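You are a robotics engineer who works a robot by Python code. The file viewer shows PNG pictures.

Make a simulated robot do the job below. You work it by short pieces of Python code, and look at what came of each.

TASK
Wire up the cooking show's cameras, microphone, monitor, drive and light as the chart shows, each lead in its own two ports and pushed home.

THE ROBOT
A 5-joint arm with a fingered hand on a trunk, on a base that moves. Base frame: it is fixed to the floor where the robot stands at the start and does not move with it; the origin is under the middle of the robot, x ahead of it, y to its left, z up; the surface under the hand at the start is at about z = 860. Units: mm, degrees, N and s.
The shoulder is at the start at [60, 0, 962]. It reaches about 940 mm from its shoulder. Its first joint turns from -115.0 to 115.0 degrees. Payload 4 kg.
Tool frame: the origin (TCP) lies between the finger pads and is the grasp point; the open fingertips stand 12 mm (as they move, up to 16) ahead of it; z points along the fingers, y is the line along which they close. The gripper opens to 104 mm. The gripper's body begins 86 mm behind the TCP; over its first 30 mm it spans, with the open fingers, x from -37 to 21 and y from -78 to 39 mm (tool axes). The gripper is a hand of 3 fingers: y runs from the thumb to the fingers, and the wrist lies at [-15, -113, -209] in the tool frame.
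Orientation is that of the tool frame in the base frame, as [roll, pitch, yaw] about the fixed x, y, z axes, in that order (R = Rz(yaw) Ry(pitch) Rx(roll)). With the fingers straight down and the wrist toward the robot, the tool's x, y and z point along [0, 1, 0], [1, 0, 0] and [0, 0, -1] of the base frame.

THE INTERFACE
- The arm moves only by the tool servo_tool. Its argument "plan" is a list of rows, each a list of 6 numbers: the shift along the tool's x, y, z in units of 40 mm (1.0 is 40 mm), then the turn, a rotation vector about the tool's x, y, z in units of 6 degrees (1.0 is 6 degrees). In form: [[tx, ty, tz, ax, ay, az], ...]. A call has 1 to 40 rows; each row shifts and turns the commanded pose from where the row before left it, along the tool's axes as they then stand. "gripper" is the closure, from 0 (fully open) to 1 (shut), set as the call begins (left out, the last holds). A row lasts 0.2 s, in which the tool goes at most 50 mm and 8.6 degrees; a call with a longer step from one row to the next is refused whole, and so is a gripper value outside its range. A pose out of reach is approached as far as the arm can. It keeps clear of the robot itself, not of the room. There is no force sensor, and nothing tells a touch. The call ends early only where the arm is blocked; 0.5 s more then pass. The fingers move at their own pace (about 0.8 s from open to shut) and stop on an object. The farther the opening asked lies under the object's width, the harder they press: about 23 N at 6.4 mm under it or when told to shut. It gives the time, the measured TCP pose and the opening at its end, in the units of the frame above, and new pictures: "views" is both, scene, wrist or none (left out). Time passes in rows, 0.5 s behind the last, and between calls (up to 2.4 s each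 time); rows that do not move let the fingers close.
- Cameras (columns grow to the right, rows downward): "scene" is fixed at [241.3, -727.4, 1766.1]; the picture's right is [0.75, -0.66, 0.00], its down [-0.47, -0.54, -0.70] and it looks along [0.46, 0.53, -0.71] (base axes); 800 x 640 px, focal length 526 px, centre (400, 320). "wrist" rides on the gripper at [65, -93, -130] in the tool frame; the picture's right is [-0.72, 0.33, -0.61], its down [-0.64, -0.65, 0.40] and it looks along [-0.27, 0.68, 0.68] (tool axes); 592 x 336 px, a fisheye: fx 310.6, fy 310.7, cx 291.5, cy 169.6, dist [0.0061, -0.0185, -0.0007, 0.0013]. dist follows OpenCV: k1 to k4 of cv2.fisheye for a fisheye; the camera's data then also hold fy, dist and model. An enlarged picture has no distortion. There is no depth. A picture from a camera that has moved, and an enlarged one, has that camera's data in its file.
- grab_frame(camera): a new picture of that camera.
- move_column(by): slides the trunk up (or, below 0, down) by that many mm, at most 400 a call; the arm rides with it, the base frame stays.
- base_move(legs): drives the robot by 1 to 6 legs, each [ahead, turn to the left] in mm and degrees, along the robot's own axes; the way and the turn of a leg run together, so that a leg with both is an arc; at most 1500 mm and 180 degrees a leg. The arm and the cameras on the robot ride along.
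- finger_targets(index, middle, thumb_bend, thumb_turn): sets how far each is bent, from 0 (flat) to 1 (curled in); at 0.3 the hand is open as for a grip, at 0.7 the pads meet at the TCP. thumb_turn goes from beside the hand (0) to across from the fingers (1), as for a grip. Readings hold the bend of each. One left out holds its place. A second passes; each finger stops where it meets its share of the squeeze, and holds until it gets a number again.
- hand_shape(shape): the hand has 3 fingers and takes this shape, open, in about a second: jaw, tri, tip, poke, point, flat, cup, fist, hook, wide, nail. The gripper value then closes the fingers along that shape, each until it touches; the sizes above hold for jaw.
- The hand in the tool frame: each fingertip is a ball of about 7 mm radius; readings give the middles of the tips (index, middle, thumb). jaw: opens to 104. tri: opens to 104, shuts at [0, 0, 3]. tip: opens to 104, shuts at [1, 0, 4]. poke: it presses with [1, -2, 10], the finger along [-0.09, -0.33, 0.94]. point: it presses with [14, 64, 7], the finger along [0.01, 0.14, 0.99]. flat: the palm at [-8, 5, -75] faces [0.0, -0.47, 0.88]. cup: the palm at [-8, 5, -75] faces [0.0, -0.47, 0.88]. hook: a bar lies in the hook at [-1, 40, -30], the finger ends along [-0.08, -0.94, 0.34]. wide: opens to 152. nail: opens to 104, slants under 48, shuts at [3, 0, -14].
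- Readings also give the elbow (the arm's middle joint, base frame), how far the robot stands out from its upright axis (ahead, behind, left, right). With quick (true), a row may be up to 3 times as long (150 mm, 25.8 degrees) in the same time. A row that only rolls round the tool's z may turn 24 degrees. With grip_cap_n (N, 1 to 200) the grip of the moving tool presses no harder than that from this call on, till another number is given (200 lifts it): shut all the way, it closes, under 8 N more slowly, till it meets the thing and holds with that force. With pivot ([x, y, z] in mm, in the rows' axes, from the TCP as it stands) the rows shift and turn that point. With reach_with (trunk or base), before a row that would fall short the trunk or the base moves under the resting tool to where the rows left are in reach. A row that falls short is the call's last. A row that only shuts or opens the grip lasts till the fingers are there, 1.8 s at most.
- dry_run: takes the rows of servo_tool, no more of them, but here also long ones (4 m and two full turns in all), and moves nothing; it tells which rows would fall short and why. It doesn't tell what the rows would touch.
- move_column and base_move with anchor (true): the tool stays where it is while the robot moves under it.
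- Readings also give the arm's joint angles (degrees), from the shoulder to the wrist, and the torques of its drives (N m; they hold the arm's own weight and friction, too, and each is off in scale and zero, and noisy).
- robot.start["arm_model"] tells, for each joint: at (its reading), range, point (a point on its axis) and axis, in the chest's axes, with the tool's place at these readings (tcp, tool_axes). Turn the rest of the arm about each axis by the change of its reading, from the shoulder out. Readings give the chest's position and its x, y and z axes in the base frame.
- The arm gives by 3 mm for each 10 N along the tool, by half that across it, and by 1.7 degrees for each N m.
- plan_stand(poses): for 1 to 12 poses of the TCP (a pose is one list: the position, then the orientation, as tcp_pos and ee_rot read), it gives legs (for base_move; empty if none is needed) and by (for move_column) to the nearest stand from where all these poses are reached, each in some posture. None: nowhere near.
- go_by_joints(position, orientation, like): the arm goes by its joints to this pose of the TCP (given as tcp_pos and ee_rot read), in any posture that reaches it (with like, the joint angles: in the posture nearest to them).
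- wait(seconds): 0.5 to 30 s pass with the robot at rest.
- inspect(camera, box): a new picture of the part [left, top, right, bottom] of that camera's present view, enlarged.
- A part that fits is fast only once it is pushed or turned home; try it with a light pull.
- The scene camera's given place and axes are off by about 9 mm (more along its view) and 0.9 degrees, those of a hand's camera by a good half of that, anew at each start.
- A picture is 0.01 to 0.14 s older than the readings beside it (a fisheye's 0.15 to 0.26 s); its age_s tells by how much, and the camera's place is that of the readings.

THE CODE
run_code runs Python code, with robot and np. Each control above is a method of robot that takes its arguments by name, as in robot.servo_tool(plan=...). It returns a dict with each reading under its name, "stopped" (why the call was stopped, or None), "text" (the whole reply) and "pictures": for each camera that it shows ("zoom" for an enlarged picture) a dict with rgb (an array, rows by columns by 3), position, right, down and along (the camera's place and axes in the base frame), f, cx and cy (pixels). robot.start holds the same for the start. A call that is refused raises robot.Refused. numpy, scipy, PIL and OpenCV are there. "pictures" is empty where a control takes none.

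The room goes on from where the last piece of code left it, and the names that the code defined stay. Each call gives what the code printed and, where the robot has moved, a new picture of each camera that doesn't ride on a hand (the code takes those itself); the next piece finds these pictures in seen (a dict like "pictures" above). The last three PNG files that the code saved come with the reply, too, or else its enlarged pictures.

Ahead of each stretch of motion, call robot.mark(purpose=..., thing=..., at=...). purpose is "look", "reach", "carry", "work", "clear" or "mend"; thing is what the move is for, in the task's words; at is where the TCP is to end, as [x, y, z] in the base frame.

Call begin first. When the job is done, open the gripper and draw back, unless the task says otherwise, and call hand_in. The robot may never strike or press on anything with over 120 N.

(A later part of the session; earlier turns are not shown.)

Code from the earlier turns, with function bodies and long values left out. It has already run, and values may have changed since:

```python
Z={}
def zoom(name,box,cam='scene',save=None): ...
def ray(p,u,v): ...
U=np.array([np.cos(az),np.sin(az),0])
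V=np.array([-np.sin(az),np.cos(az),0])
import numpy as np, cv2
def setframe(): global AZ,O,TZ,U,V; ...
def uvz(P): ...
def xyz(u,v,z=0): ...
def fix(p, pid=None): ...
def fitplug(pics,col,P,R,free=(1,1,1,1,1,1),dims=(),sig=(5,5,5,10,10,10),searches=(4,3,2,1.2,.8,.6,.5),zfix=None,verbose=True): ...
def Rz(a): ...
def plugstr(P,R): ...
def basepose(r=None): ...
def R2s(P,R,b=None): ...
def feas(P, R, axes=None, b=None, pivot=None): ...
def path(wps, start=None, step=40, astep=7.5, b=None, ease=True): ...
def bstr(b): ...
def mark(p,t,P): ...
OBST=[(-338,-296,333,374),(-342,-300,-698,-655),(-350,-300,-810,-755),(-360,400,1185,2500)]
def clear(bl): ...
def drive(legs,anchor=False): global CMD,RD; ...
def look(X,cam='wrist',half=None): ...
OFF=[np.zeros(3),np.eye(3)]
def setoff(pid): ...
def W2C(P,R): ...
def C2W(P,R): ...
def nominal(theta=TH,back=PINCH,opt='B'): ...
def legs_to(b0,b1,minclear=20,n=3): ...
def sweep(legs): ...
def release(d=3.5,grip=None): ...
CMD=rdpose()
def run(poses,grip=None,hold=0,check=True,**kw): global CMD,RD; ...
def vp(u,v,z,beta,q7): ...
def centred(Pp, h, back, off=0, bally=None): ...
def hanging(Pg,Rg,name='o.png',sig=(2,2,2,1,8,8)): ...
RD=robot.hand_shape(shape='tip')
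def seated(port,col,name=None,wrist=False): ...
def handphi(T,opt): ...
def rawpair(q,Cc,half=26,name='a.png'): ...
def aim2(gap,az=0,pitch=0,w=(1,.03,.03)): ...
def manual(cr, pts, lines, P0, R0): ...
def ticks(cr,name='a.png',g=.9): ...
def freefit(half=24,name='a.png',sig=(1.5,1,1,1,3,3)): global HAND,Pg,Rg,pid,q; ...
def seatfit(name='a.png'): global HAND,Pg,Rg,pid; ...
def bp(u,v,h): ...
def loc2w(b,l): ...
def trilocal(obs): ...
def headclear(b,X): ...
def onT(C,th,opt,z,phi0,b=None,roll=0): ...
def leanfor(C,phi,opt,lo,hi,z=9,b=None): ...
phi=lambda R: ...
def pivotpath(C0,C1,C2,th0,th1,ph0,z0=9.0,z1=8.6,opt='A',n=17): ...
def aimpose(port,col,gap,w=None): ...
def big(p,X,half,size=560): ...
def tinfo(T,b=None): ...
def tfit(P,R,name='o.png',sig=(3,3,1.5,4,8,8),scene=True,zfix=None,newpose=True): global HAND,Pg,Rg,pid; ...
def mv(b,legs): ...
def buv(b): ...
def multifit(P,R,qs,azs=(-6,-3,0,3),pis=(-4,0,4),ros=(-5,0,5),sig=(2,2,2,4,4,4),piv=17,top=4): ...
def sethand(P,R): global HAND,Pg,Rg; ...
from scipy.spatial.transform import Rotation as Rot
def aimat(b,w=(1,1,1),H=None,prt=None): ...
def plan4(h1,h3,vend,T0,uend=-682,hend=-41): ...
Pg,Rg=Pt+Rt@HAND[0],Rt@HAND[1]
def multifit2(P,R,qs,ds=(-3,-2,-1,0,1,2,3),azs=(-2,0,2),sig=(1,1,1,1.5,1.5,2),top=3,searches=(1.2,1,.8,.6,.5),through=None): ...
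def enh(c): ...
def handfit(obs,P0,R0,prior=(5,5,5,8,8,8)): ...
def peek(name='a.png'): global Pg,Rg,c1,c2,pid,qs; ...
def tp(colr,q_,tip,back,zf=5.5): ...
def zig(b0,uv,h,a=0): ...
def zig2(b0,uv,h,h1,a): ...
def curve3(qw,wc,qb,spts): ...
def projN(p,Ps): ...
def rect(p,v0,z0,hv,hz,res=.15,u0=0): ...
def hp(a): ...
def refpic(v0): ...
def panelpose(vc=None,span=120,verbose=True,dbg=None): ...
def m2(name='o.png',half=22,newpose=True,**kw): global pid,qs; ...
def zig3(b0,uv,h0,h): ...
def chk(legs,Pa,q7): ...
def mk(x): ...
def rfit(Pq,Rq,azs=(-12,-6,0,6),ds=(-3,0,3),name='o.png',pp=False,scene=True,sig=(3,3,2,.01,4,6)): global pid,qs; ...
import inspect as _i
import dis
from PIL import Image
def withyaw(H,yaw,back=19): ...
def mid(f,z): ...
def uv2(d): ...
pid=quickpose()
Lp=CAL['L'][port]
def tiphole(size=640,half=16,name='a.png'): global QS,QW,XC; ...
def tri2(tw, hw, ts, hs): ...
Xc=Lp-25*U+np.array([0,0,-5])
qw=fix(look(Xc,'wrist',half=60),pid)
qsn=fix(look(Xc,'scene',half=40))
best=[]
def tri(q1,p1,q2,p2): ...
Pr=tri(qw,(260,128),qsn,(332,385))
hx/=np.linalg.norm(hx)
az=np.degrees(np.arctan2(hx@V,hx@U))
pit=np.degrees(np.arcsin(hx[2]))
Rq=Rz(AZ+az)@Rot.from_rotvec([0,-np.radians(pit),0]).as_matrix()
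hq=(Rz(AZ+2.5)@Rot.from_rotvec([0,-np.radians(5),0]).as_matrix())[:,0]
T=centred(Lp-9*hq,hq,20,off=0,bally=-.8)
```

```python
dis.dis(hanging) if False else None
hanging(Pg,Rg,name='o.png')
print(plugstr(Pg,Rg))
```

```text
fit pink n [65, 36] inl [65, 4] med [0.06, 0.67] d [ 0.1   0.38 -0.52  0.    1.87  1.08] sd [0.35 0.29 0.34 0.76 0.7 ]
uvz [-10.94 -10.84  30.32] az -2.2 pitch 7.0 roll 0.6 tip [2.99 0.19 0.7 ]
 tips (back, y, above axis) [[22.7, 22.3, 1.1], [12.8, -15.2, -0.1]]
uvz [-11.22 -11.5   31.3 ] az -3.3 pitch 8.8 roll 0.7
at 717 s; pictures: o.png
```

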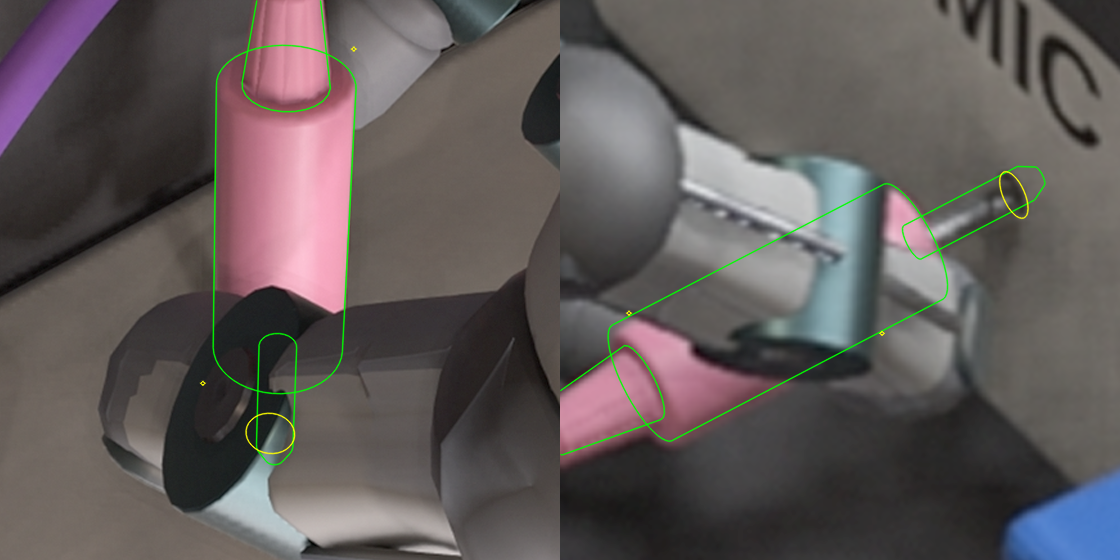

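```python
Ph=xyz(-10.8,-10.9,30.1); Rh=Rz(AZ-2)@Rot.from_rotvec([0,-np.radians(7),0]).as_matrix()
setoff(pid)
BM=np.array([-.3,-.9,4.2])
def gripon(Pp,h,back,Rt,off=0):
    n=np.cross(h,Rt[:,1]); n/=np.linalg.norm(n); n*=np.sign(n[2])
    P=Pp-back*h+off*n-Rt@BM
    return feas(*W2C(P,Rt),pivot=BM)
HAND=nominal(52,20,'A')
Tn=aimpose('sw_mic','pink',-3,(1,.05,.05)); Rt=C2W(*Tn)[1]
T=gripon(Ph,Rh[:,0],20,Rt); print(tinfo(T))
ps=path([T],step=3,astep=4,ease=False)
tips=np.array(RD['fingertips'])[[0,2]]
for p in [CMD]+ps:
    Pw,Rw=C2W(*p); X_=(tips@Rw.T+Pw-Ph)@Rh
    print(tinfo(p)[:60],X_.round(1).tolist(),np.hypot(X_[:,1],X_[:,2]).round(1))
```

```text
off [-1.48  2.02  0.09] [0.21 0.01 0.16]
 aim uvz [-11.05 -11.57  31.34] az 0.0 pitch -0.1 roll -17.9 538
tcp [-33. -11.  30.] D 539 ok True q [ 29.  45.  91.  -5. -82.] beta 49 cam [-175.  -90.   87.]
tcp [-30. -12.  31.] D 572 ok True q [ 29.  47.  82.  14. -9 [[-22.8, 15.4, -7.2], [-12.9, -16.6, 9.7]] [17.  19.3]
tcp [-30. -12.  30.] D 565 ok True q [ 29.  46.  84.  10. -9 [[-22.6, 16.1, -6.7], [-14.3, -16.9, 9.1]] [17.5 19.1]
tcp [-31. -12.  30.] D 558 ok True q [ 29.  46.  86.   6. -8 [[-22.5, 16.9, -6.2], [-15.6, -17.0, 8.3]] [18. 19.]
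tcp [-32. -11.  30.] D 552 ok True q [ 29.  45.  88.   2. -8 [[-22.4, 17.5, -5.6], [-16.9, -17.2, 7.5]] [18.4 18.7]
tcp [-32. -11.  30.] D 545 ok True q [ 29.  45.  90.  -2. -8 [[-22.3, 18.2, -5.0], [-18.2, -17.2, 6.7]] [18.8 18.5]
tcp [-33. -11.  30.] D 539 ok True q [ 29.  45.  91.  -5. -8 [[-22.2, 18.7, -4.4], [-19.5, -17.3, 5.8]] [19.2 18.2]
at 717 s; pictures: none, as the robot has not moved
```

```python
run(ps,hold=3,check=False)
rfit(Ph,Rh,azs=(-3,0,3),ds=(-1.5,0,1.5),pp=True,sig=(1.5,1.5,1.5,.01,3,3),name='a.png')
hanging(Pg,Rg,name='o.png')
```

```text
t 718.2 tcp uvz [-35.7   -9.8   28.86] err [-3.04  0.85 -0.67] [-0.2   0.07  0.42] late [-0.57  0.12 -1.47] w 22.8 
 panel pose 235 2 patches, dp [-0.59  0.16  0.65] [-0.02 -0.01  0.  ] rms 0.12 | ports: pose 235 1 ports, dp [ 0.74 -0.42  0.25  0.02 -0.01 -0.08] max res 0.1
   n [57, 47] inl [57, 37] med [0.11, 0.16] uvz [-10.35 -10.61  30.33] az -3.9 pitch 9.0 roll 0.3
   n [56, 47] inl [56, 36] med [0.11, 0.17] uvz [-10.42 -10.88  30.55] az -4.5 pitch 9.5 roll -0.1
uvz [-10.35 -10.61  30.33] az -3.9 pitch 9.0 roll 0.3  in hand: lean 44.6 yaw -6.8 [-16.3  -1.3  20.1]
 tips (back, y, above axis) [[25.6, 19.7, 1.6], [21.1, -17.8, 0.4]]
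[[-0.8, 18.4, 2.6], [-10.1, -3.1, -47.1], [0.0, -19.1, 3.4]] [0.61, 0.93, 0.61, 1.0] 22.8
 fit pink n [58, 47] inl [57, 34] med [0.13, 0.19] d [ 0.12  0.09 -0.15  0.    0.37 -0.22] sd [0.24 0.19 0.17 0.45 0.51]
uvz [-10.19 -10.59  30.1 ] az -4.1 pitch 8.6 roll 0.3 tip [ 3.66 -0.02  0.88]
 tips (back, y, above axis) [[25.7, 19.7, 1.6], [21.2, -17.8, 0.5]]
at 718 s; pictures: scene, a.png, o.png
```

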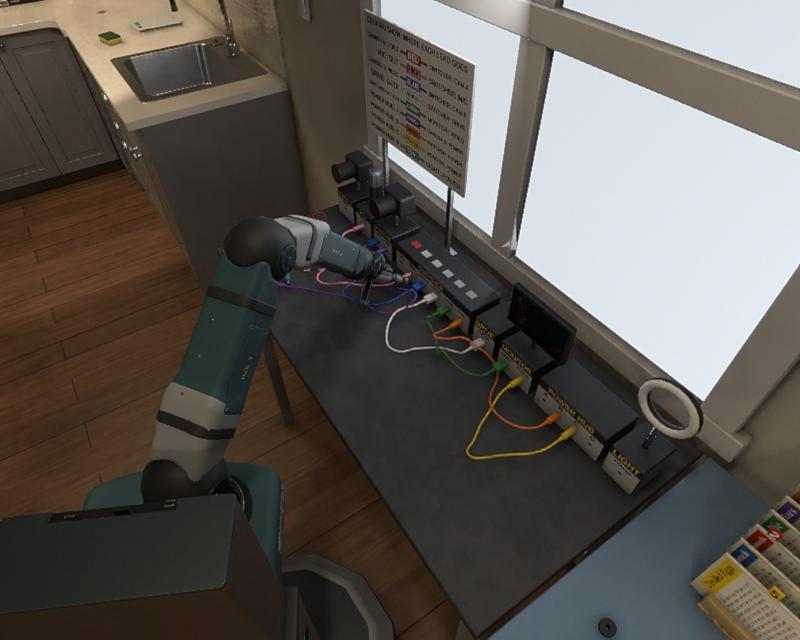

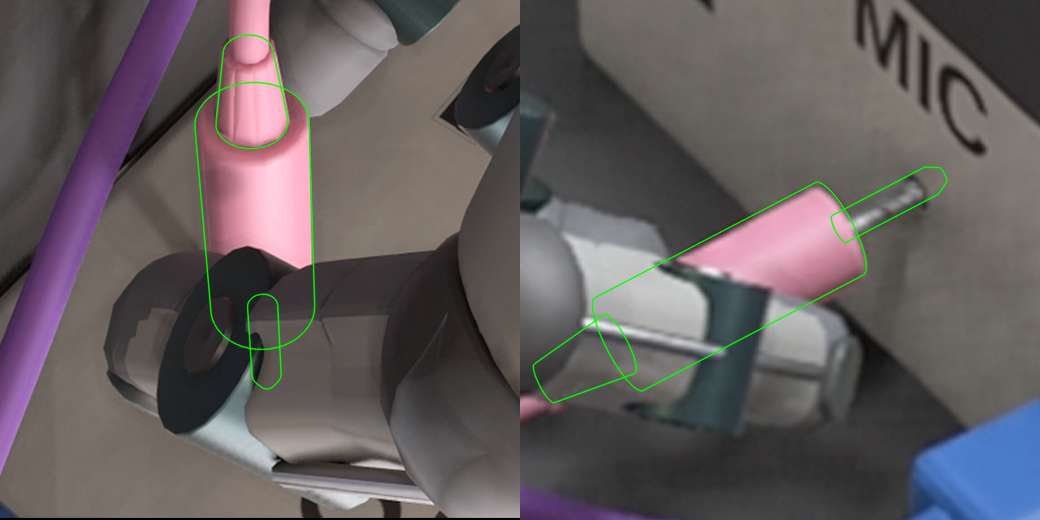

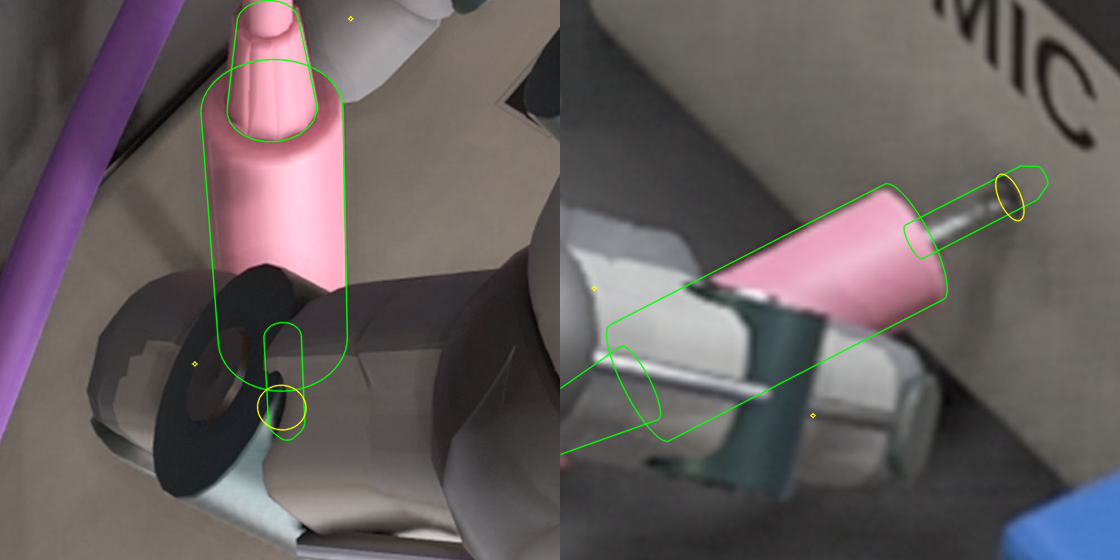

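```python
w_=(1,.12,.12)
HAND=(HAND[0],HAND[1])
mark('work','pink lead, plug into the switcher MIC port',CMD[0]+14*U)
def shiftb(d): return feas(CMD[0]+uv2(d),CMD[1],pivot=BM)
ps=[CMD]+[shiftb(d) for d in ((1,-1.2,2.6),(2.6,-2.4,5.0),(5,-2.5,5.1),(7.6,-2.7,5.1))]
run(ps,hold=2,check=False,grip=1,grip_cap_n=9)
rfit(Lp-4*U,Rz(AZ),azs=(-3,0,3),ds=(-4,-2,0,2),pp=True,sig=(2,2,2,.01,4,4),name='a.png'); print(RD['joint torques'])
```

```text
t 720.6 tcp uvz [-29.94 -11.52  34.22] err [-4.89  1.81 -0.41] [0.08 0.27 0.13] late [ 0.75  0.37 -1.32] w 6.9 
 panel pose 236 3 patches, dp [-0.86  0.43  0.03] [-0.01 -0.    0.  ] rms 0.14 | ports: pose 236 1 ports, dp [ 0.15 -0.05  0.25  0.02 -0.01 -0.01] max res 0.0
   n [40, 40] inl [38, 32] med [0.07, 0.16] uvz [ -5.48 -11.24  31.64] az 3.2 pitch -1.5 roll 0.0
   n [39, 39] inl [39, 31] med [0.06, 0.16] uvz [ -5.76 -11.83  32.29] az 2.4 pitch -0.4 roll 0.0
uvz [ -5.48 -11.24  31.64] az 3.2 pitch -1.5 roll 0.0  in hand: lean 52.2 yaw 3.7 [-13.7   0.8  21.5]
 tips (back, y, above axis) [[22.1, 8.7, -1.3], [23.5, -13.6, 0.8]]
[[1.3, 9.5, 4.3], [-7.6, -3.7, -58.0], [-0.4, -12.8, 3.0]] [0.68, 1.0, 0.66, 1.0] 6.9
[5.27, -18.02, 1.23, -6.35, 0.07, -1.25, -0.33]
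at 721 s; pictures: scene, a.png
```

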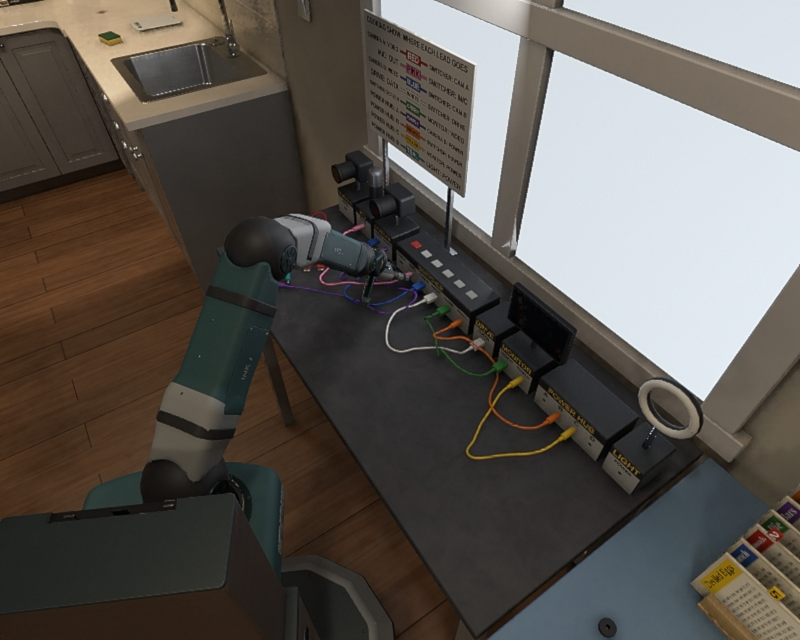

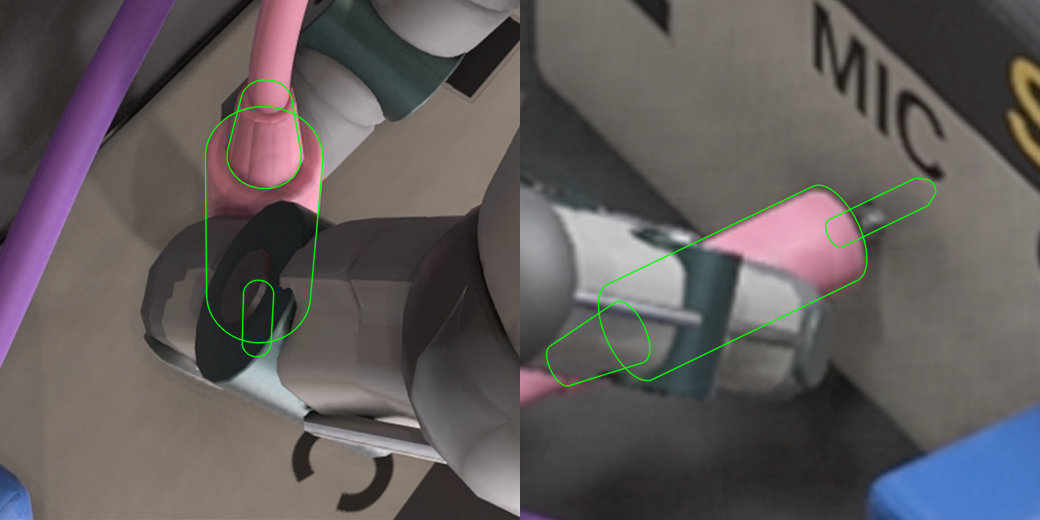

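```python
ps=[shiftb(d) for d in ((2.5,.5,0),(5.8,0,0),(9.5,-.6,0))]
run(ps,hold=2,check=False,grip_cap_n=18)
rfit(Lp-1*U,Rz(AZ+1),azs=(-3,0,3),ds=(-4,-2,0,1),pp=True,sig=(2,2,2,.01,4,4),name='a.png'); print(RD['joint torques'])
```

```text
t 721.8 tcp uvz [-23.63 -11.16  33.72] err [-8.08  2.74 -0.89] [0.14 0.24 0.26] late [-2.02 -2.15 -0.41] w 6.5 
 panel pose 237 3 patches, dp [-0.29  0.43  1.18] [-0.02 -0.01  0.  ] rms 0.17 | ports: pose 237 1 ports, dp [ 0.19 -0.25 -0.99 -0.09  0.02 -0.02] max res 0.1
   n [37, 35] inl [32, 34] med [0.07, 0.14] uvz [  0.13 -12.3   32.25] az -2.6 pitch 1.6 roll 0.0
   n [37, 36] inl [32, 33] med [0.07, 0.14] uvz [  0.28 -11.96  31.93] az -2.1 pitch 1.1 roll 0.0
uvz [  0.13 -12.3   32.25] az -2.6 pitch 1.6 roll 0.0  in hand: lean 51.2 yaw -2.6 [-12.5  -0.5  20.8]
 tips (back, y, above axis) [[22.9, 9.2, -1.2], [22.3, -10.0, 0.7]]
[[2.6, 8.7, 4.0], [-8.1, -2.0, -57.9], [1.3, -10.5, 2.6]] [0.67, 1.0, 0.66, 1.0] 6.5
[7.83, -17.75, 1.27, -6.99, 0.07, -1.66, -0.36]
at 722 s; pictures: scene, a.png
```

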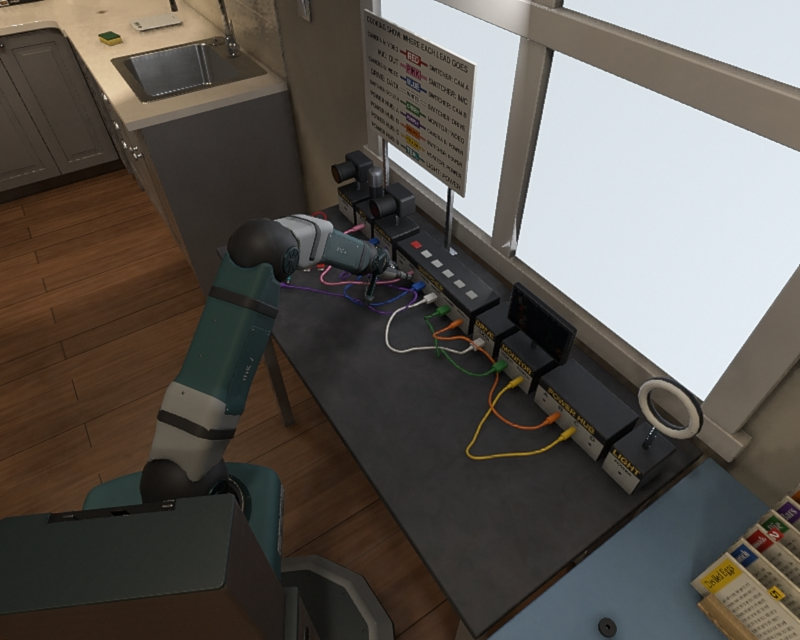

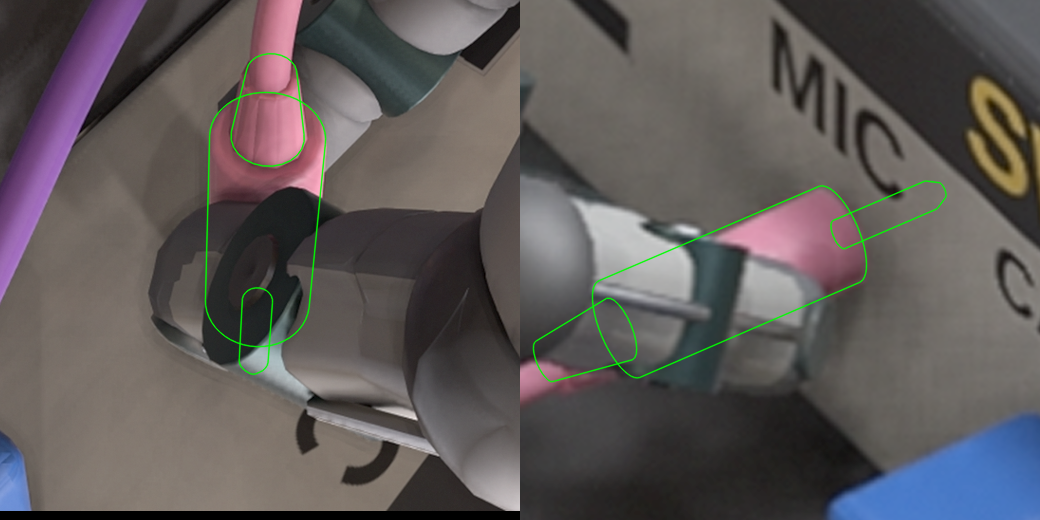

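```python
ps=[shiftb(d) for d in ((-3.6,.7,0),(-7.2,1.4,0),(-10.5,2.0,0))]
run(ps,hold=2,check=False,grip_cap_n=14)
rfit(Lp,Rz(AZ-1),azs=(-3,0,3),ds=(-4,-2,0,1),pp=True,sig=(2,2,2,.01,4,4),name='a.png'); print(RD['joint torques'])
```

```text
t 722.9 tcp uvz [-24.79 -11.65  32.43] err [ 1.27  0.28 -2.2 ] [ 0.24 -0.02  0.  ] late [-0.33 -0.7  -2.01] w 5.2 
 panel pose 238 4 patches, dp [-0.29  0.9   1.93] [-0.34  0.01  0.01] rms 0.23 | ports: pose 238 2 ports, dp [ 1.44  3.87  2.56 -0.3   0.03 -0.22] max res 0.8
   n [36, 37] inl [36, 30] med [0.09, 0.19] uvz [  0.01 -11.87  32.08] az 0.0 pitch 1.0 roll -0.0
   n [36, 37] inl [36, 30] med [0.1, 0.22] uvz [ -0.17 -12.06  32.32] az -0.1 pitch 1.3 roll 0.0
uvz [  0.01 -11.87  32.08] az 0.0 pitch 1.0 roll -0.0  in hand: lean 51.1 yaw 0.0 [-13.4  -0.2  21.3]
 tips (back, y, above axis) [[24.4, 9.5, -3.4], [23.2, -11.5, 2.5]]
[[4.5, 9.3, 4.5], [-8.1, -2.0, -57.9], [-0.8, -11.7, 1.7]] [0.67, 1.0, 0.66, 1.0] 5.2
[-2.5, -15.58, 1.31, -2.92, 0.05, 0.1, 0.03]
at 723 s; pictures: scene, a.png
```

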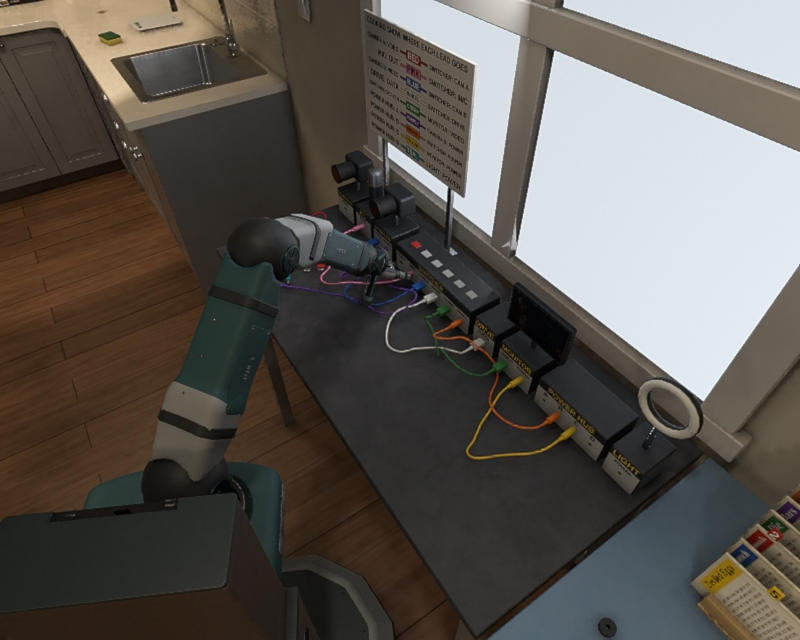

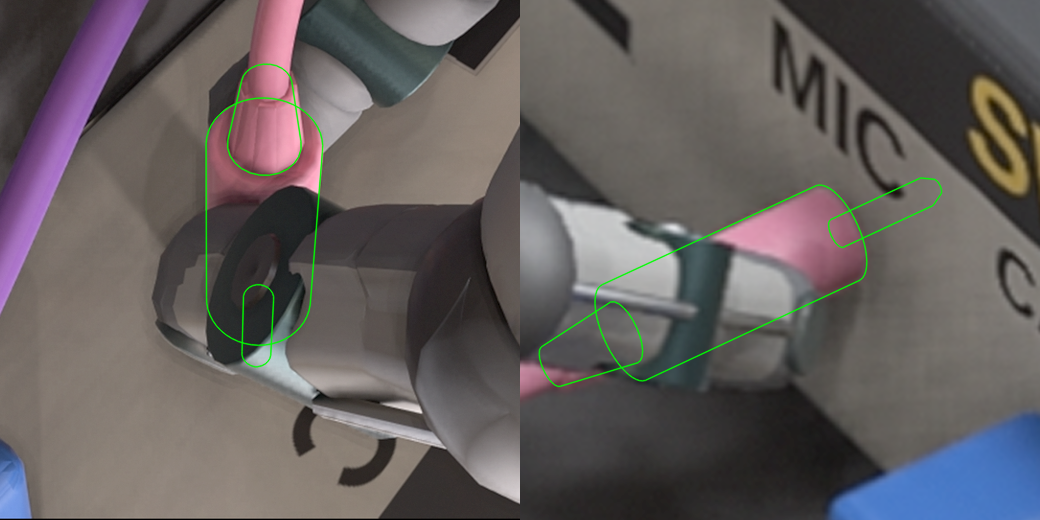

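```python
release(3,grip=.78)
zoom('k2',[255,190,425,326]); qa=fix(Z['k2']); Image.fromarray(qa['rgb']).save('a.png')
```

```text
t 723.9 tcp uvz [-25.19 -10.68  33.06] err [-2.14  1.24 -1.56] [0.11 0.21 0.01] late [ 1.01  0.12 -0.87] w 25.5
at 724 s; pictures: scene, k2.png, a.png
```

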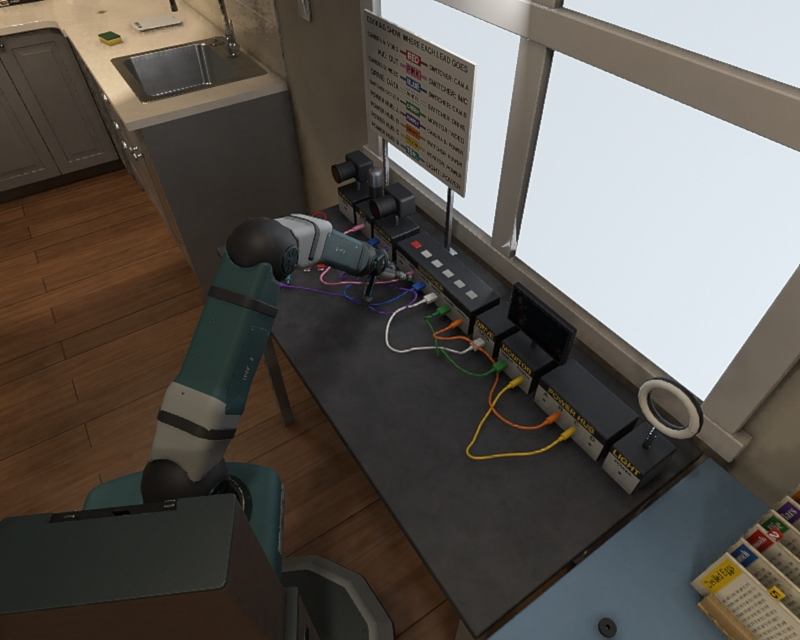

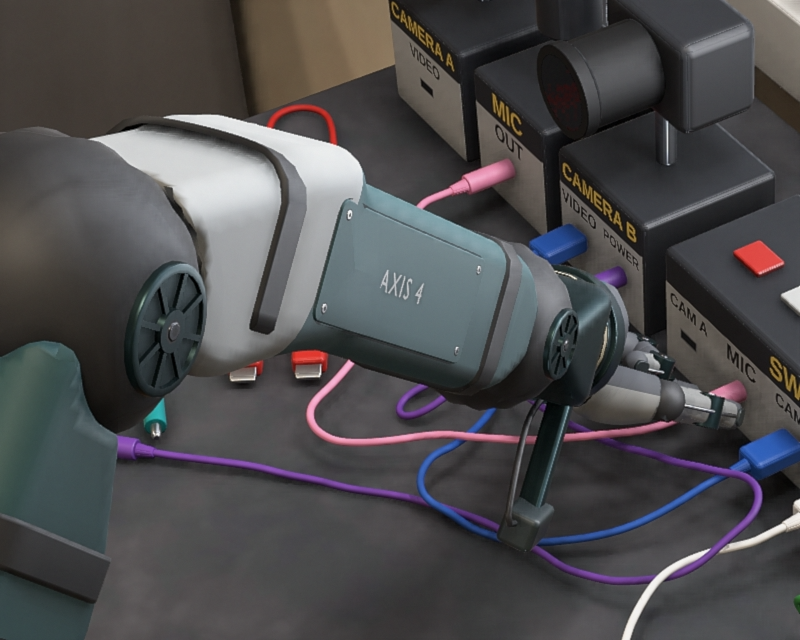

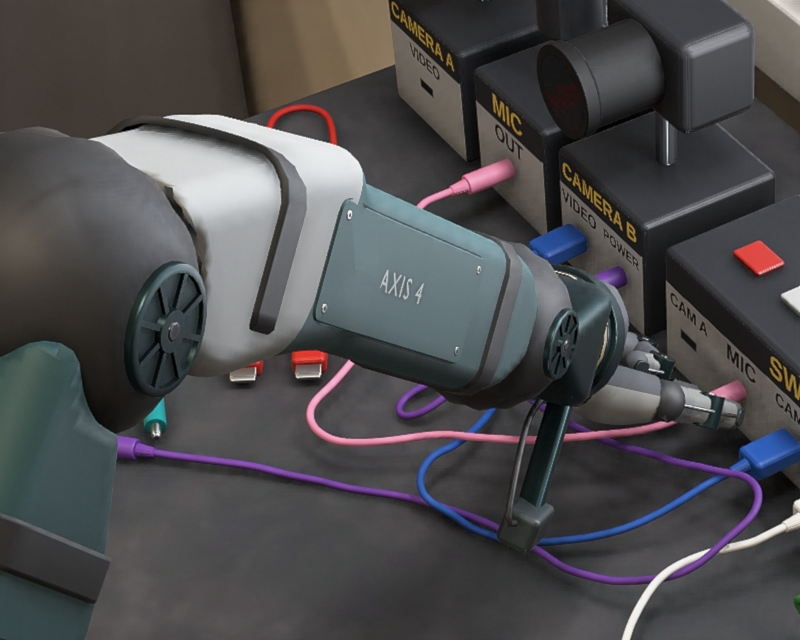

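```python
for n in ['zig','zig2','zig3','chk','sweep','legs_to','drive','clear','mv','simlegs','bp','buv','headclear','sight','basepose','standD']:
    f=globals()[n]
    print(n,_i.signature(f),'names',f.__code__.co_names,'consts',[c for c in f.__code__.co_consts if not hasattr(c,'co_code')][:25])
print(basepose(), OBST)
def bsh(u,v,h): return bp(u-60*np.cos(np.radians(h)),v-60*np.sin(np.radians(h)),h)
Gs=bsh(-740,-130,55); print(Gs,bstr(Gs),clear([Gs]))
def tab(b,u,v,th,ph0,z=7):
    T=onT(xyz(u,v,0)[:2],th,'A',z,ph0,b); return '%s lean %d phi %.0f %s'%((u,v),th,handphi(T,'A'),tinfo(T,b))
for a_ in [(-160,174,-62,-115),(-160,174,54,-15),(-288,192,-58,-110),(-315,0,-15,-90),(-320,-130,0,-90),(-320,-350,25,-90),(-290,-630,50,-90),(-320,-220,10,-90),(-320,-430,-20,-150),(-240,-560,-52,-180),(-130,-60,0,-80),(-260,-150,0,-90),(-250,-370,0,-120)]:
    print(tab(Gs,*a_))
```

```text
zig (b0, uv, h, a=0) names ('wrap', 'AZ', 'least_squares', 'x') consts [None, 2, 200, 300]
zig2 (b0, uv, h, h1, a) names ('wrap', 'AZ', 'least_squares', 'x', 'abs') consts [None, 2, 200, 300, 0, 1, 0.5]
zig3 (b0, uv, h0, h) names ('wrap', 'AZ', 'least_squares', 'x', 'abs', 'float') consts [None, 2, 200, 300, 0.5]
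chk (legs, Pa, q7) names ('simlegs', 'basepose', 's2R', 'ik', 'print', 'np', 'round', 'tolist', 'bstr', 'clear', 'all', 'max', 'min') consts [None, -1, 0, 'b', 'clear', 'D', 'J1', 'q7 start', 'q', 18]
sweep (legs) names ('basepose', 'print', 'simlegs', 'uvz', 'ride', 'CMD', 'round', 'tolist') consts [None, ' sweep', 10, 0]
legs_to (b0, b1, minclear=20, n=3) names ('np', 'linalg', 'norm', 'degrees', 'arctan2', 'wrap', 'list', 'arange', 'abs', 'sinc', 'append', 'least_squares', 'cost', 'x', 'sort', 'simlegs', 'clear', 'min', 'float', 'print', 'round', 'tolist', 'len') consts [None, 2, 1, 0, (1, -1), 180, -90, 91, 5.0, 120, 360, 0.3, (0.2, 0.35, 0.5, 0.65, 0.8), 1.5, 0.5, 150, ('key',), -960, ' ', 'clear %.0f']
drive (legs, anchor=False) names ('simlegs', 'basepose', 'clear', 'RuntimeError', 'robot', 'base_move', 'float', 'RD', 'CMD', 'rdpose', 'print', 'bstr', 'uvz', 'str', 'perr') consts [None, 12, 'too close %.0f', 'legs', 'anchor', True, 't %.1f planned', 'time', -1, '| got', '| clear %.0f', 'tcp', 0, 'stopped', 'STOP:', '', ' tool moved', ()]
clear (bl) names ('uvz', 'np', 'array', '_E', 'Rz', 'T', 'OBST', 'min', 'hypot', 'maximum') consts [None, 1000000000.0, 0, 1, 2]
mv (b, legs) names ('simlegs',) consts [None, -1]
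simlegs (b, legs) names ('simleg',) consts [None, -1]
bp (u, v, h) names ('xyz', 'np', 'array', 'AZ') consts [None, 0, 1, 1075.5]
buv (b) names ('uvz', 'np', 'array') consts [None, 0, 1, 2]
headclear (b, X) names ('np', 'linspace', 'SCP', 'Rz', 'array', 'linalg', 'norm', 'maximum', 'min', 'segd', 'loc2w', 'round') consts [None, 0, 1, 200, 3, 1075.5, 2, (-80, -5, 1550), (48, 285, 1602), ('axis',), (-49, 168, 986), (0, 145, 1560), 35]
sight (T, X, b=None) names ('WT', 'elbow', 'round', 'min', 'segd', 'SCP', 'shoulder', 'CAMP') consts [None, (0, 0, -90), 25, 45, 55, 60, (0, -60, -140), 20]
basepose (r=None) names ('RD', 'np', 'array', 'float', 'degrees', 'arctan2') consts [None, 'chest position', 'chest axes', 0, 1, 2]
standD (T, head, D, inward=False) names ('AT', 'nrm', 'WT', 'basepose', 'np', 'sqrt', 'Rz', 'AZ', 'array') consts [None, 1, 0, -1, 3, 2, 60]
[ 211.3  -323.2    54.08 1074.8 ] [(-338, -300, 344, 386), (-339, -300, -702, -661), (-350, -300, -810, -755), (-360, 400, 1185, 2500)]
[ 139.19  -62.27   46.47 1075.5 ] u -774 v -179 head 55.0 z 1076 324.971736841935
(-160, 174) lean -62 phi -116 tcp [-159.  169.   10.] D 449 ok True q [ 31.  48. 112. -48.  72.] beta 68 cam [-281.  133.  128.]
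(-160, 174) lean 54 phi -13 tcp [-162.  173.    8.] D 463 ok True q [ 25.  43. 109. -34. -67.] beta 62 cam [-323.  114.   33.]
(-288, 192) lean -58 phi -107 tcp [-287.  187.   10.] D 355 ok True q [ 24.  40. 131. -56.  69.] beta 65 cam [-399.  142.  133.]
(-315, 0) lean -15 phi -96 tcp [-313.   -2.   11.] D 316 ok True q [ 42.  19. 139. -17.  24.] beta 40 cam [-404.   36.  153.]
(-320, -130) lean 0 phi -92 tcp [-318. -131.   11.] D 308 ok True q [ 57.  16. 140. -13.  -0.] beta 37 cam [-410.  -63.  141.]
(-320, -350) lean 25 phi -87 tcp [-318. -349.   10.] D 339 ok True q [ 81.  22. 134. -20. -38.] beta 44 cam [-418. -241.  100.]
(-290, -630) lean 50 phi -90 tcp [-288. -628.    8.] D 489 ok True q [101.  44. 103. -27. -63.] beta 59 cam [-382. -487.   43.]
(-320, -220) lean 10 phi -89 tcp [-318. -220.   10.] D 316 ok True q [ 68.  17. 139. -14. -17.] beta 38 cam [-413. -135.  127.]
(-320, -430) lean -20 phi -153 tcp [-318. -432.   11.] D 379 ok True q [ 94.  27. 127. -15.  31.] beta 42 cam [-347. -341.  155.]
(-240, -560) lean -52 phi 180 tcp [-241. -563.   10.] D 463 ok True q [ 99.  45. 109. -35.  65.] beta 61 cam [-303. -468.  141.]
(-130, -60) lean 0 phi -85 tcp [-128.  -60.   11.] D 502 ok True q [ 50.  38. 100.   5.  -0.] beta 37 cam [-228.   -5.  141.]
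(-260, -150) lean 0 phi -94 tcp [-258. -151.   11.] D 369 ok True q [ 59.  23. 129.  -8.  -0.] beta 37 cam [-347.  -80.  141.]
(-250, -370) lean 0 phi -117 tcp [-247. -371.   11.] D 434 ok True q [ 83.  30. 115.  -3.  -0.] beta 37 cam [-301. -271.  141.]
at 724 s; pictures: none, as the robot has not moved
```

```python
b0=basepose()
r_=legs_to(b0,Gs); print(r_)
Pa=xyz(-150,-50,130)
for h0 in (100,115,125,135):
    lg=zig3(b0,(-774,-179),h0,55); print(h0,lg)
    if lg is not None:
        try: Ta,ok=chk(lg,Pa,0)
        except Exception as ex: print(ex)
for a in (0,60,120):
    lg=zig(b0,(-774,-179),55,a); print('zig',a,lg)
    try: Ta,ok=chk(lg,Pa,0)
    except Exception as ex: print(ex)
```

```text
[[0.0, 51.4], [270.7, 0.0], [0.0, -59.0]] clear 77
  [[0.0, 53.9], [270.8, -5.0], [0.0, -56.5]] clear 77
  [[0.0, 48.9], [270.8, 5.0], [0.0, -61.5]] clear 77
[[(0.0, 51.363984903049584), (270.70958185958096, 0.0), (0.0, -58.98078497631349)], [(0.0, 53.863984903049584), (270.79549974958746, -5.0), (0.0, -56.48078497631349)], [(0.0, 48.863984903049584), (270.79549974958746, 5.0), (0.0, -61.48078497631349)]]
100 [[0.0, 37.3831999267361], [327.7334629299954, 0.0], [0.0, -45.0], [-91.87904967209502, 0.0]]
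[[0.0, 37.0], [328.0, 0.0], [0.0, -45.0], [-92.0, 0.0]] u -774 v -179 head 55.0 z 1075 clear 75 True D 657 J1 32 q7 start 25.0
115 [[0.0, 52.3831999267361], [267.5932519379223, 0.0], [0.0, -60.0], [6.066878418506282, 0.0]]
[[0.0, 52.0], [268.0, 0.0], [0.0, -60.0], [6.0, 0.0]] u -774 v -179 head 55.0 z 1075 clear 75 False D 709 J1 32 q7 start 25.0
125 [[0.0, 62.3831999267361], [246.61527496696723, 0.0], [0.0, -70.0], [55.51611269695494, 0.0]]
[[0.0, 62.0], [247.0, 0.0], [0.0, -70.0], [56.0, 0.0]] u -774 v -179 head 55.0 z 1075 clear 75 False D 751 J1 32 q7 start 25.0
135 [[0.0, 72.3831999267361], [235.31755649843524, 0.0], [0.0, -80.0], [99.00103952846773, 0.0]]
[[0.0, 72.0], [235.0, 0.0], [0.0, -80.0], [99.0, 0.0]] u -774 v -179 head 55.0 z 1075 clear 75 False D 790 J1 32 q7 start 25.0
zig 0 [[np.float64(1748.3798926503505), 0], [0, np.float64(-7.616800073263903)], [np.float64(-1593.0899392058818), 0]]
[[1748.0, 0.0], [0.0, -8.0], [-1593.0, 0.0]] u -774 v -179 head 55.0 z 1075 clear 0 False D 1281 J1 32 q7 start 25.0
zig 60 [[np.float64(443.3759652909508), 0], [0, np.float64(-67.6168000732639)], [np.float64(-362.27671257758783), 60]]
[[443.0, 0.0], [0.0, -68.0], [-362.0, 60.0]] u -774 v -179 head 55.0 z 1075 clear 72 True D 648 J1 0 q7 start 25.0
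zig 120 [[np.float64(256.3074067260838), 0], [0, np.float64(-127.6168000732639)], [np.float64(-276.1386913840497), 120]]
[[256.0, 0.0], [0.0, -128.0], [-276.0, 120.0]] u -774 v -179 head 55.0 z 1075 clear 75 True D 648 J1 -90 q7 start 25.0
at 724 s; pictures: none, as the robot has not moved
```

```python
OFF[0]*=0;OFF[1]=np.eye(3)
lg=[[0,51.4],[270.7,0],[0,-59]]
Pa=xyz(-190,-70,115)
Ta,ok=chk(lg,Pa,0); print(tinfo(Ta),ok)
if ok:
    s0=R2s(*CMD); u0=uvz(CMD[0])
    W1=vp(u0[0]-12,u0[1]-3,u0[2]+26,s0[0],s0[1]); W2=vp(-85,-30,100,s0[0]-3,s0[1]+22)
    ps=path([W1],step=14,ease=False)+path([W2,Ta],start=W1,step=42,astep=8)
    for p in ps[::2]: print(tinfo(p))
    mark('clear','pink lead, plug in the switcher MIC port',Ta[0])
    run(ps)
    mark('reach','purple lead, cord threaded under the blue one',xyz(-130,-60,10))
    drive(lg,anchor=True)
    seated('sw_mic','pink')
```

```text
[[0.0, 51.0], [271.0, 0.0], [0.0, -59.0]] u -775 v -179 head 55.0 z 1075 clear 75 False D 661 J1 32 q7 start 26.0
tcp [-190.  -70.  115.] D 580 ok True q [32. 36. 80. 65. 26.] beta -0 cam [-192.   -6.  276.] False
at 724 s; pictures: none, as the robot has not moved
```

```python
dis.dis(chk) if False else None
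for Pa in (xyz(-190,-70,115),xyz(-150,-50,120),xyz(-130,-60,110)):
  for lg in ([[0,51.4],[270.7,0],[0,-59]],zig3(b0,(-774,-179),105,55),zig3(b0,(-774,-179),100,55)):
    for q7 in (0,15,-15):
        Ta,ok=chk(lg,Pa,q7)
        if ok: print('   OK',uvz(Pa),tinfo(Ta))
```

```text
[[0.0, 51.0], [271.0, 0.0], [0.0, -59.0]] u -775 v -179 head 55.0 z 1075 clear 75 False D 661 J1 32 q7 start 26.0
[[0.0, 51.0], [271.0, 0.0], [0.0, -59.0]] u -775 v -179 head 55.0 z 1075 clear 75 False D 656 J1 32 q7 start 42.0
[[0.0, 51.0], [271.0, 0.0], [0.0, -59.0]] u -775 v -179 head 55.0 z 1075 clear 75 False D 663 J1 31 q7 start 11.0
[[0.0, 42.0], [303.0, 0.0], [0.0, -50.0], [-55.0, 0.0]] u -774 v -179 head 55.0 z 1075 clear 75 True D 620 J1 32 q7 start 26.0
   OK [-190.  -70.  115.] tcp [-190.  -70.  115.] D 580 ok True q [32. 36. 80. 65. 26.] beta 0 cam [-192.   -6.  276.]
[[0.0, 42.0], [303.0, 0.0], [0.0, -50.0], [-55.0, 0.0]] u -774 v -179 head 55.0 z 1075 clear 75 True D 615 J1 32 q7 start 42.0
   OK [-190.  -70.  115.] tcp [-190.  -70.  115.] D 571 ok True q [32. 34. 82. 64. 42.] beta 0 cam [-174.   -8.  276.]
[[0.0, 42.0], [303.0, 0.0], [0.0, -50.0], [-55.0, 0.0]] u -774 v -179 head 55.0 z 1075 clear 75 True D 622 J1 31 q7 start 11.0
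   OK [-190.  -70.  115.] tcp [-190.  -70.  115.] D 587 ok True q [31. 37. 78. 65. 11.] beta -0 cam [-209.   -9.  276.]
[[0.0, 37.0], [328.0, 0.0], [0.0, -45.0], [-92.0, 0.0]] u -774 v -179 head 55.0 z 1075 clear 75 True D 609 J1 32 q7 start 26.0
   OK [-190.  -70.  115.] tcp [-190.  -70.  115.] D 580 ok True q [32. 36. 80. 65. 26.] beta -0 cam [-192.   -6.  276.]
[[0.0, 37.0], [328.0, 0.0], [0.0, -45.0], [-92.0, 0.0]] u -774 v -179 head 55.0 z 1075 clear 75 True D 601 J1 32 q7 start 42.0
   OK [-190.  -70.  115.] tcp [-190.  -70.  115.] D 571 ok True q [32. 34. 82. 64. 42.] beta -0 cam [-174.   -8.  276.]
[[0.0, 37.0], [328.0, 0.0], [0.0, -45.0], [-92.0, 0.0]] u -774 v -179 head 55.0 z 1075 clear 75 True D 616 J1 31 q7 start 11.0
   OK [-190.  -70.  115.] tcp [-190.  -70.  115.] D 587 ok True q [31. 37. 78. 65. 11.] beta 0 cam [-209.   -9.  276.]
[[0.0, 51.0], [271.0, 0.0], [0.0, -59.0]] u -775 v -179 head 55.0 z 1075 clear 75 False D 703 J1 32 q7 start 25.0
[[0.0, 51.0], [271.0, 0.0], [0.0, -59.0]] u -775 v -179 head 55.0 z 1075 clear 75 False D 698 J1 32 q7 start 40.0
[[0.0, 51.0], [271.0, 0.0], [0.0, -59.0]] u -775 v -179 head 55.0 z 1075 clear 75 False D 705 J1 31 q7 start 9.0
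[[0.0, 42.0], [303.0, 0.0], [0.0, -50.0], [-55.0, 0.0]] u -774 v -179 head 55.0 z 1075 clear 75 True D 660 J1 32 q7 start 25.0
   OK [-150.  -50.  120.] tcp [-150.  -50.  120.] D 625 ok True q [32. 44. 65. 71. 25.] beta -0 cam [-154.   14.  281.]
[[0.0, 42.0], [303.0, 0.0], [0.0, -50.0], [-55.0, 0.0]] u -774 v -179 head 55.0 z 1075 clear 75 True D 656 J1 32 q7 start 40.0
   OK [-150.  -50.  120.] tcp [-150.  -50.  120.] D 617 ok True q [32. 42. 68. 70. 40.] beta -0 cam [-136.   12.  281.]
[[0.0, 42.0], [303.0, 0.0], [0.0, -50.0], [-55.0, 0.0]] u -774 v -179 head 55.0 z 1075 clear 75 True D 666 J1 31 q7 start 9.0
   OK [-150.  -50.  120.] tcp [-150.  -50.  120.] D 632 ok True q [31. 45. 62. 72.  9.] beta 0 cam [-171.   10.  281.]
[[0.0, 37.0], [328.0, 0.0], [0.0, -45.0], [-92.0, 0.0]] u -774 v -179 head 55.0 z 1075 clear 75 True D 655 J1 32 q7 start 25.0
   OK [-150.  -50.  120.] tcp [-150.  -50.  120.] D 625 ok True q [32. 44. 65. 71. 25.] beta -0 cam [-154.   14.  281.]
[[0.0, 37.0], [328.0, 0.0], [0.0, -45.0], [-92.0, 0.0]] u -774 v -179 head 55.0 z 1075 clear 75 True D 647 J1 32 q7 start 40.0
   OK [-150.  -50.  120.] tcp [-150.  -50.  120.] D 617 ok True q [32. 42. 68. 70. 40.] beta 0 cam [-136.   12.  281.]
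[[0.0, 37.0], [328.0, 0.0], [0.0, -45.0], [-92.0, 0.0]] u -774 v -179 head 55.0 z 1075 clear 75 True D 661 J1 31 q7 start 9.0
   OK [-150.  -50.  120.] tcp [-150.  -50.  120.] D 632 ok True q [31. 45. 62. 72.  9.] beta -0 cam [-171.   10.  281.]
[[0.0, 51.0], [271.0, 0.0], [0.0, -59.0]] u -775 v -179 head 55.0 z 1075 clear 75 False D 719 J1 34 q7 start 24.0
[[0.0, 51.0], [271.0, 0.0], [0.0, -59.0]] u -775 v -179 head 55.0 z 1075 clear 75 False D 714 J1 34 q7 start 39.0
[[0.0, 51.0], [271.0, 0.0], [0.0, -59.0]] u -775 v -179 head 55.0 z 1075 clear 75 False D 722 J1 33 q7 start 9.0
[[0.0, 42.0], [303.0, 0.0], [0.0, -50.0], [-55.0, 0.0]] u -774 v -179 head 55.0 z 1075 clear 75 True D 677 J1 34 q7 start 24.0
   OK [-130.  -60.  110.] tcp [-130.  -60.  110.] D 635 ok True q [34. 47. 61. 72. 24.] beta -0 cam [-132.    4.  271.]
[[0.0, 42.0], [303.0, 0.0], [0.0, -50.0], [-55.0, 0.0]] u -774 v -179 head 55.0 z 1075 clear 75 True D 673 J1 34 q7 start 39.0
   OK [-130.  -60.  110.] tcp [-130.  -60.  110.] D 626 ok True q [34. 45. 65. 70. 39.] beta 0 cam [-115.    2.  271.]
[[0.0, 42.0], [303.0, 0.0], [0.0, -50.0], [-55.0, 0.0]] u -774 v -179 head 55.0 z 1075 clear 75 True D 679 J1 33 q7 start 9.0
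   OK [-130.  -60.  110.] tcp [-130.  -60.  110.] D 641 ok True q [33. 48. 59. 73.  9.] beta -0 cam [-150.    1.  271.]
[[0.0, 37.0], [328.0, 0.0], [0.0, -45.0], [-92.0, 0.0]] u -774 v -179 head 55.0 z 1075 clear 75 True D 665 J1 34 q7 start 24.0
   OK [-130.  -60.  110.] tcp [-130.  -60.  110.] D 635 ok True q [34. 47. 61. 72. 24.] beta 0 cam [-132.    4.  271.]
[[0.0, 37.0], [328.0, 0.0], [0.0, -45.0], [-92.0, 0.0]] u -774 v -179 head 55.0 z 1075 clear 75 True D 657 J1 34 q7 start 39.0
   OK [-130.  -60.  110.] tcp [-130.  -60.  110.] D 626 ok True q [34. 45. 65. 70. 39.] beta 0 cam [-115.    2.  271.]
[[0.0, 37.0], [328.0, 0.0], [0.0, -45.0], [-92.0, 0.0]] u -774 v -179 head 55.0 z 1075 clear 75 True D 671 J1 33 q7 start 9.0
   OK [-130.  -60.  110.] tcp [-130.  -60.  110.] D 641 ok True q [33. 48. 59. 73.  9.] beta -0 cam [-150.    1.  271.]
at 724 s; pictures: none, as the robot has not moved
```

```python
lg=[[0,51.4],[270.7,0],[0,-59]]
Ta=vp(-215,-150,125,42,-25); print(tinfo(Ta))
s0=R2s(*CMD); u0=uvz(CMD[0])
W1=vp(u0[0]-12,u0[1]-3,u0[2]+26,s0[0],s0[1]); W2=vp(-85,-45,105,s0[0]-2,s0[1]+18)
ps=path([W1],step=14,ease=False)+path([W2,Ta],start=W1,step=42,astep=8)
for p in ps[::2]: print(tinfo(p))
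mark('clear','pink lead, plug in the switcher MIC port',Ta[0])
run(ps)
seated('sw_mic','pink')
sweep(lg)
```

```text
tcp [-215. -150.  125.] D 365 ok True q [ 35.   6. 129.   3. -25.] beta 42 cam [-353. -156.  228.]
tcp [-27. -13.  43.] D 543 ok True q [ 29.  44.  90.  -3. -82.] beta 49 cam [-169.  -92.  101.]
tcp [-35. -15.  61.] D 535 ok True q [ 29.  41.  92.  -2. -82.] beta 49 cam [-177.  -95.  118.]
tcp [-67. -34.  89.] D 508 ok True q [ 29.  33.  99.  -0. -71.] beta 48 cam [-213. -101.  154.]
tcp [-114.  -68.  109.] D 466 ok True q [ 30.  24. 109.   1. -56.] beta 46 cam [-262. -116.  185.]
tcp [-162. -107.  117.] D 419 ok True q [ 32.  16. 119.   2. -41.] beta 44 cam [-308. -135.  205.]
tcp [-208. -144.  124.] D 372 ok True q [ 34.   7. 128.   3. -27.] beta 42 cam [-348. -154.  225.]
t 726.8 tcp uvz [-217.09 -148.75  122.54] err [-2.09  1.25 -2.46] [-0.   -0.06  0.34] late [ 1.6   0.55 -1.9 ] w 25.3 
sw_mic pink uvz [  0.12 -11.41  31.52] az -0.1 pitch 0.3 roll 0.0
 sweep [[-215.0, -150.0, 125.0], [-379.0, 18.0, 125.0], [-600.0, 97.0, 125.0], [-655.0, 221.0, 125.0], [-710.0, 345.0, 125.0], [-461.0, 245.0, 125.0], [-292.0, 35.0, 125.0]]
at 727 s; pictures: scene, 3718_zoom.png
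```

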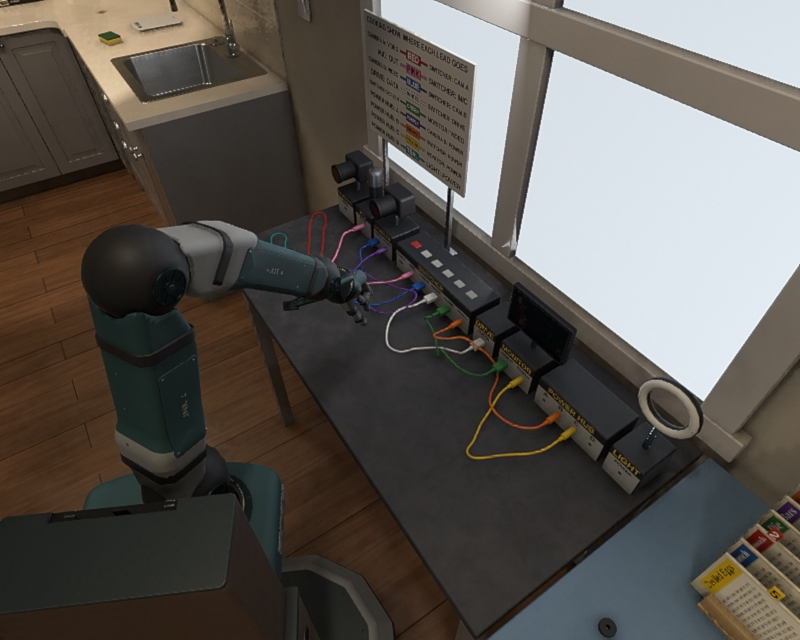

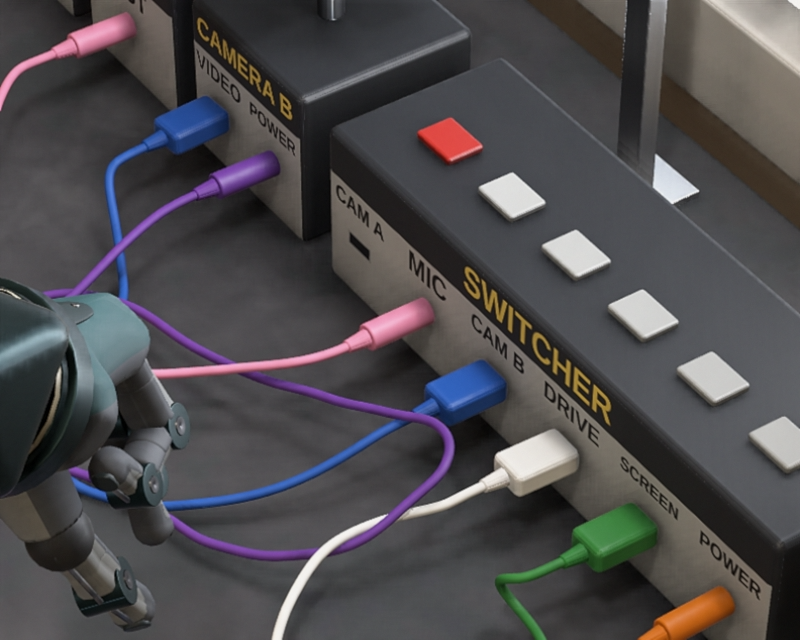

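```python
mark('reach','purple lead, cord threaded under the blue one',xyz(-130,-60,10))
drive(lg[:2])
zoom('L',[245,190,445,350]); qa=fix(Z['L']); Image.fromarray(qa['rgb']).save('a.png')
zoom('L1',[255,225,345,297]); qb=fix(Z['L1']); Image.fromarray(qb['rgb']).save('b.png')
zoom('L2',[330,265,420,337]); qc=fix(Z['L2']); Image.fromarray(qc['rgb']).save('c.png')
```

```text
t 731.1 planned u -774 v -179 head 114.0 z 1075 | got u -781 v -181 head 115.5 z 1075 | clear 75 tcp [-731.01  344.03  124.18]
at 731 s; pictures: scene, b.png, L2.png, c.png
```

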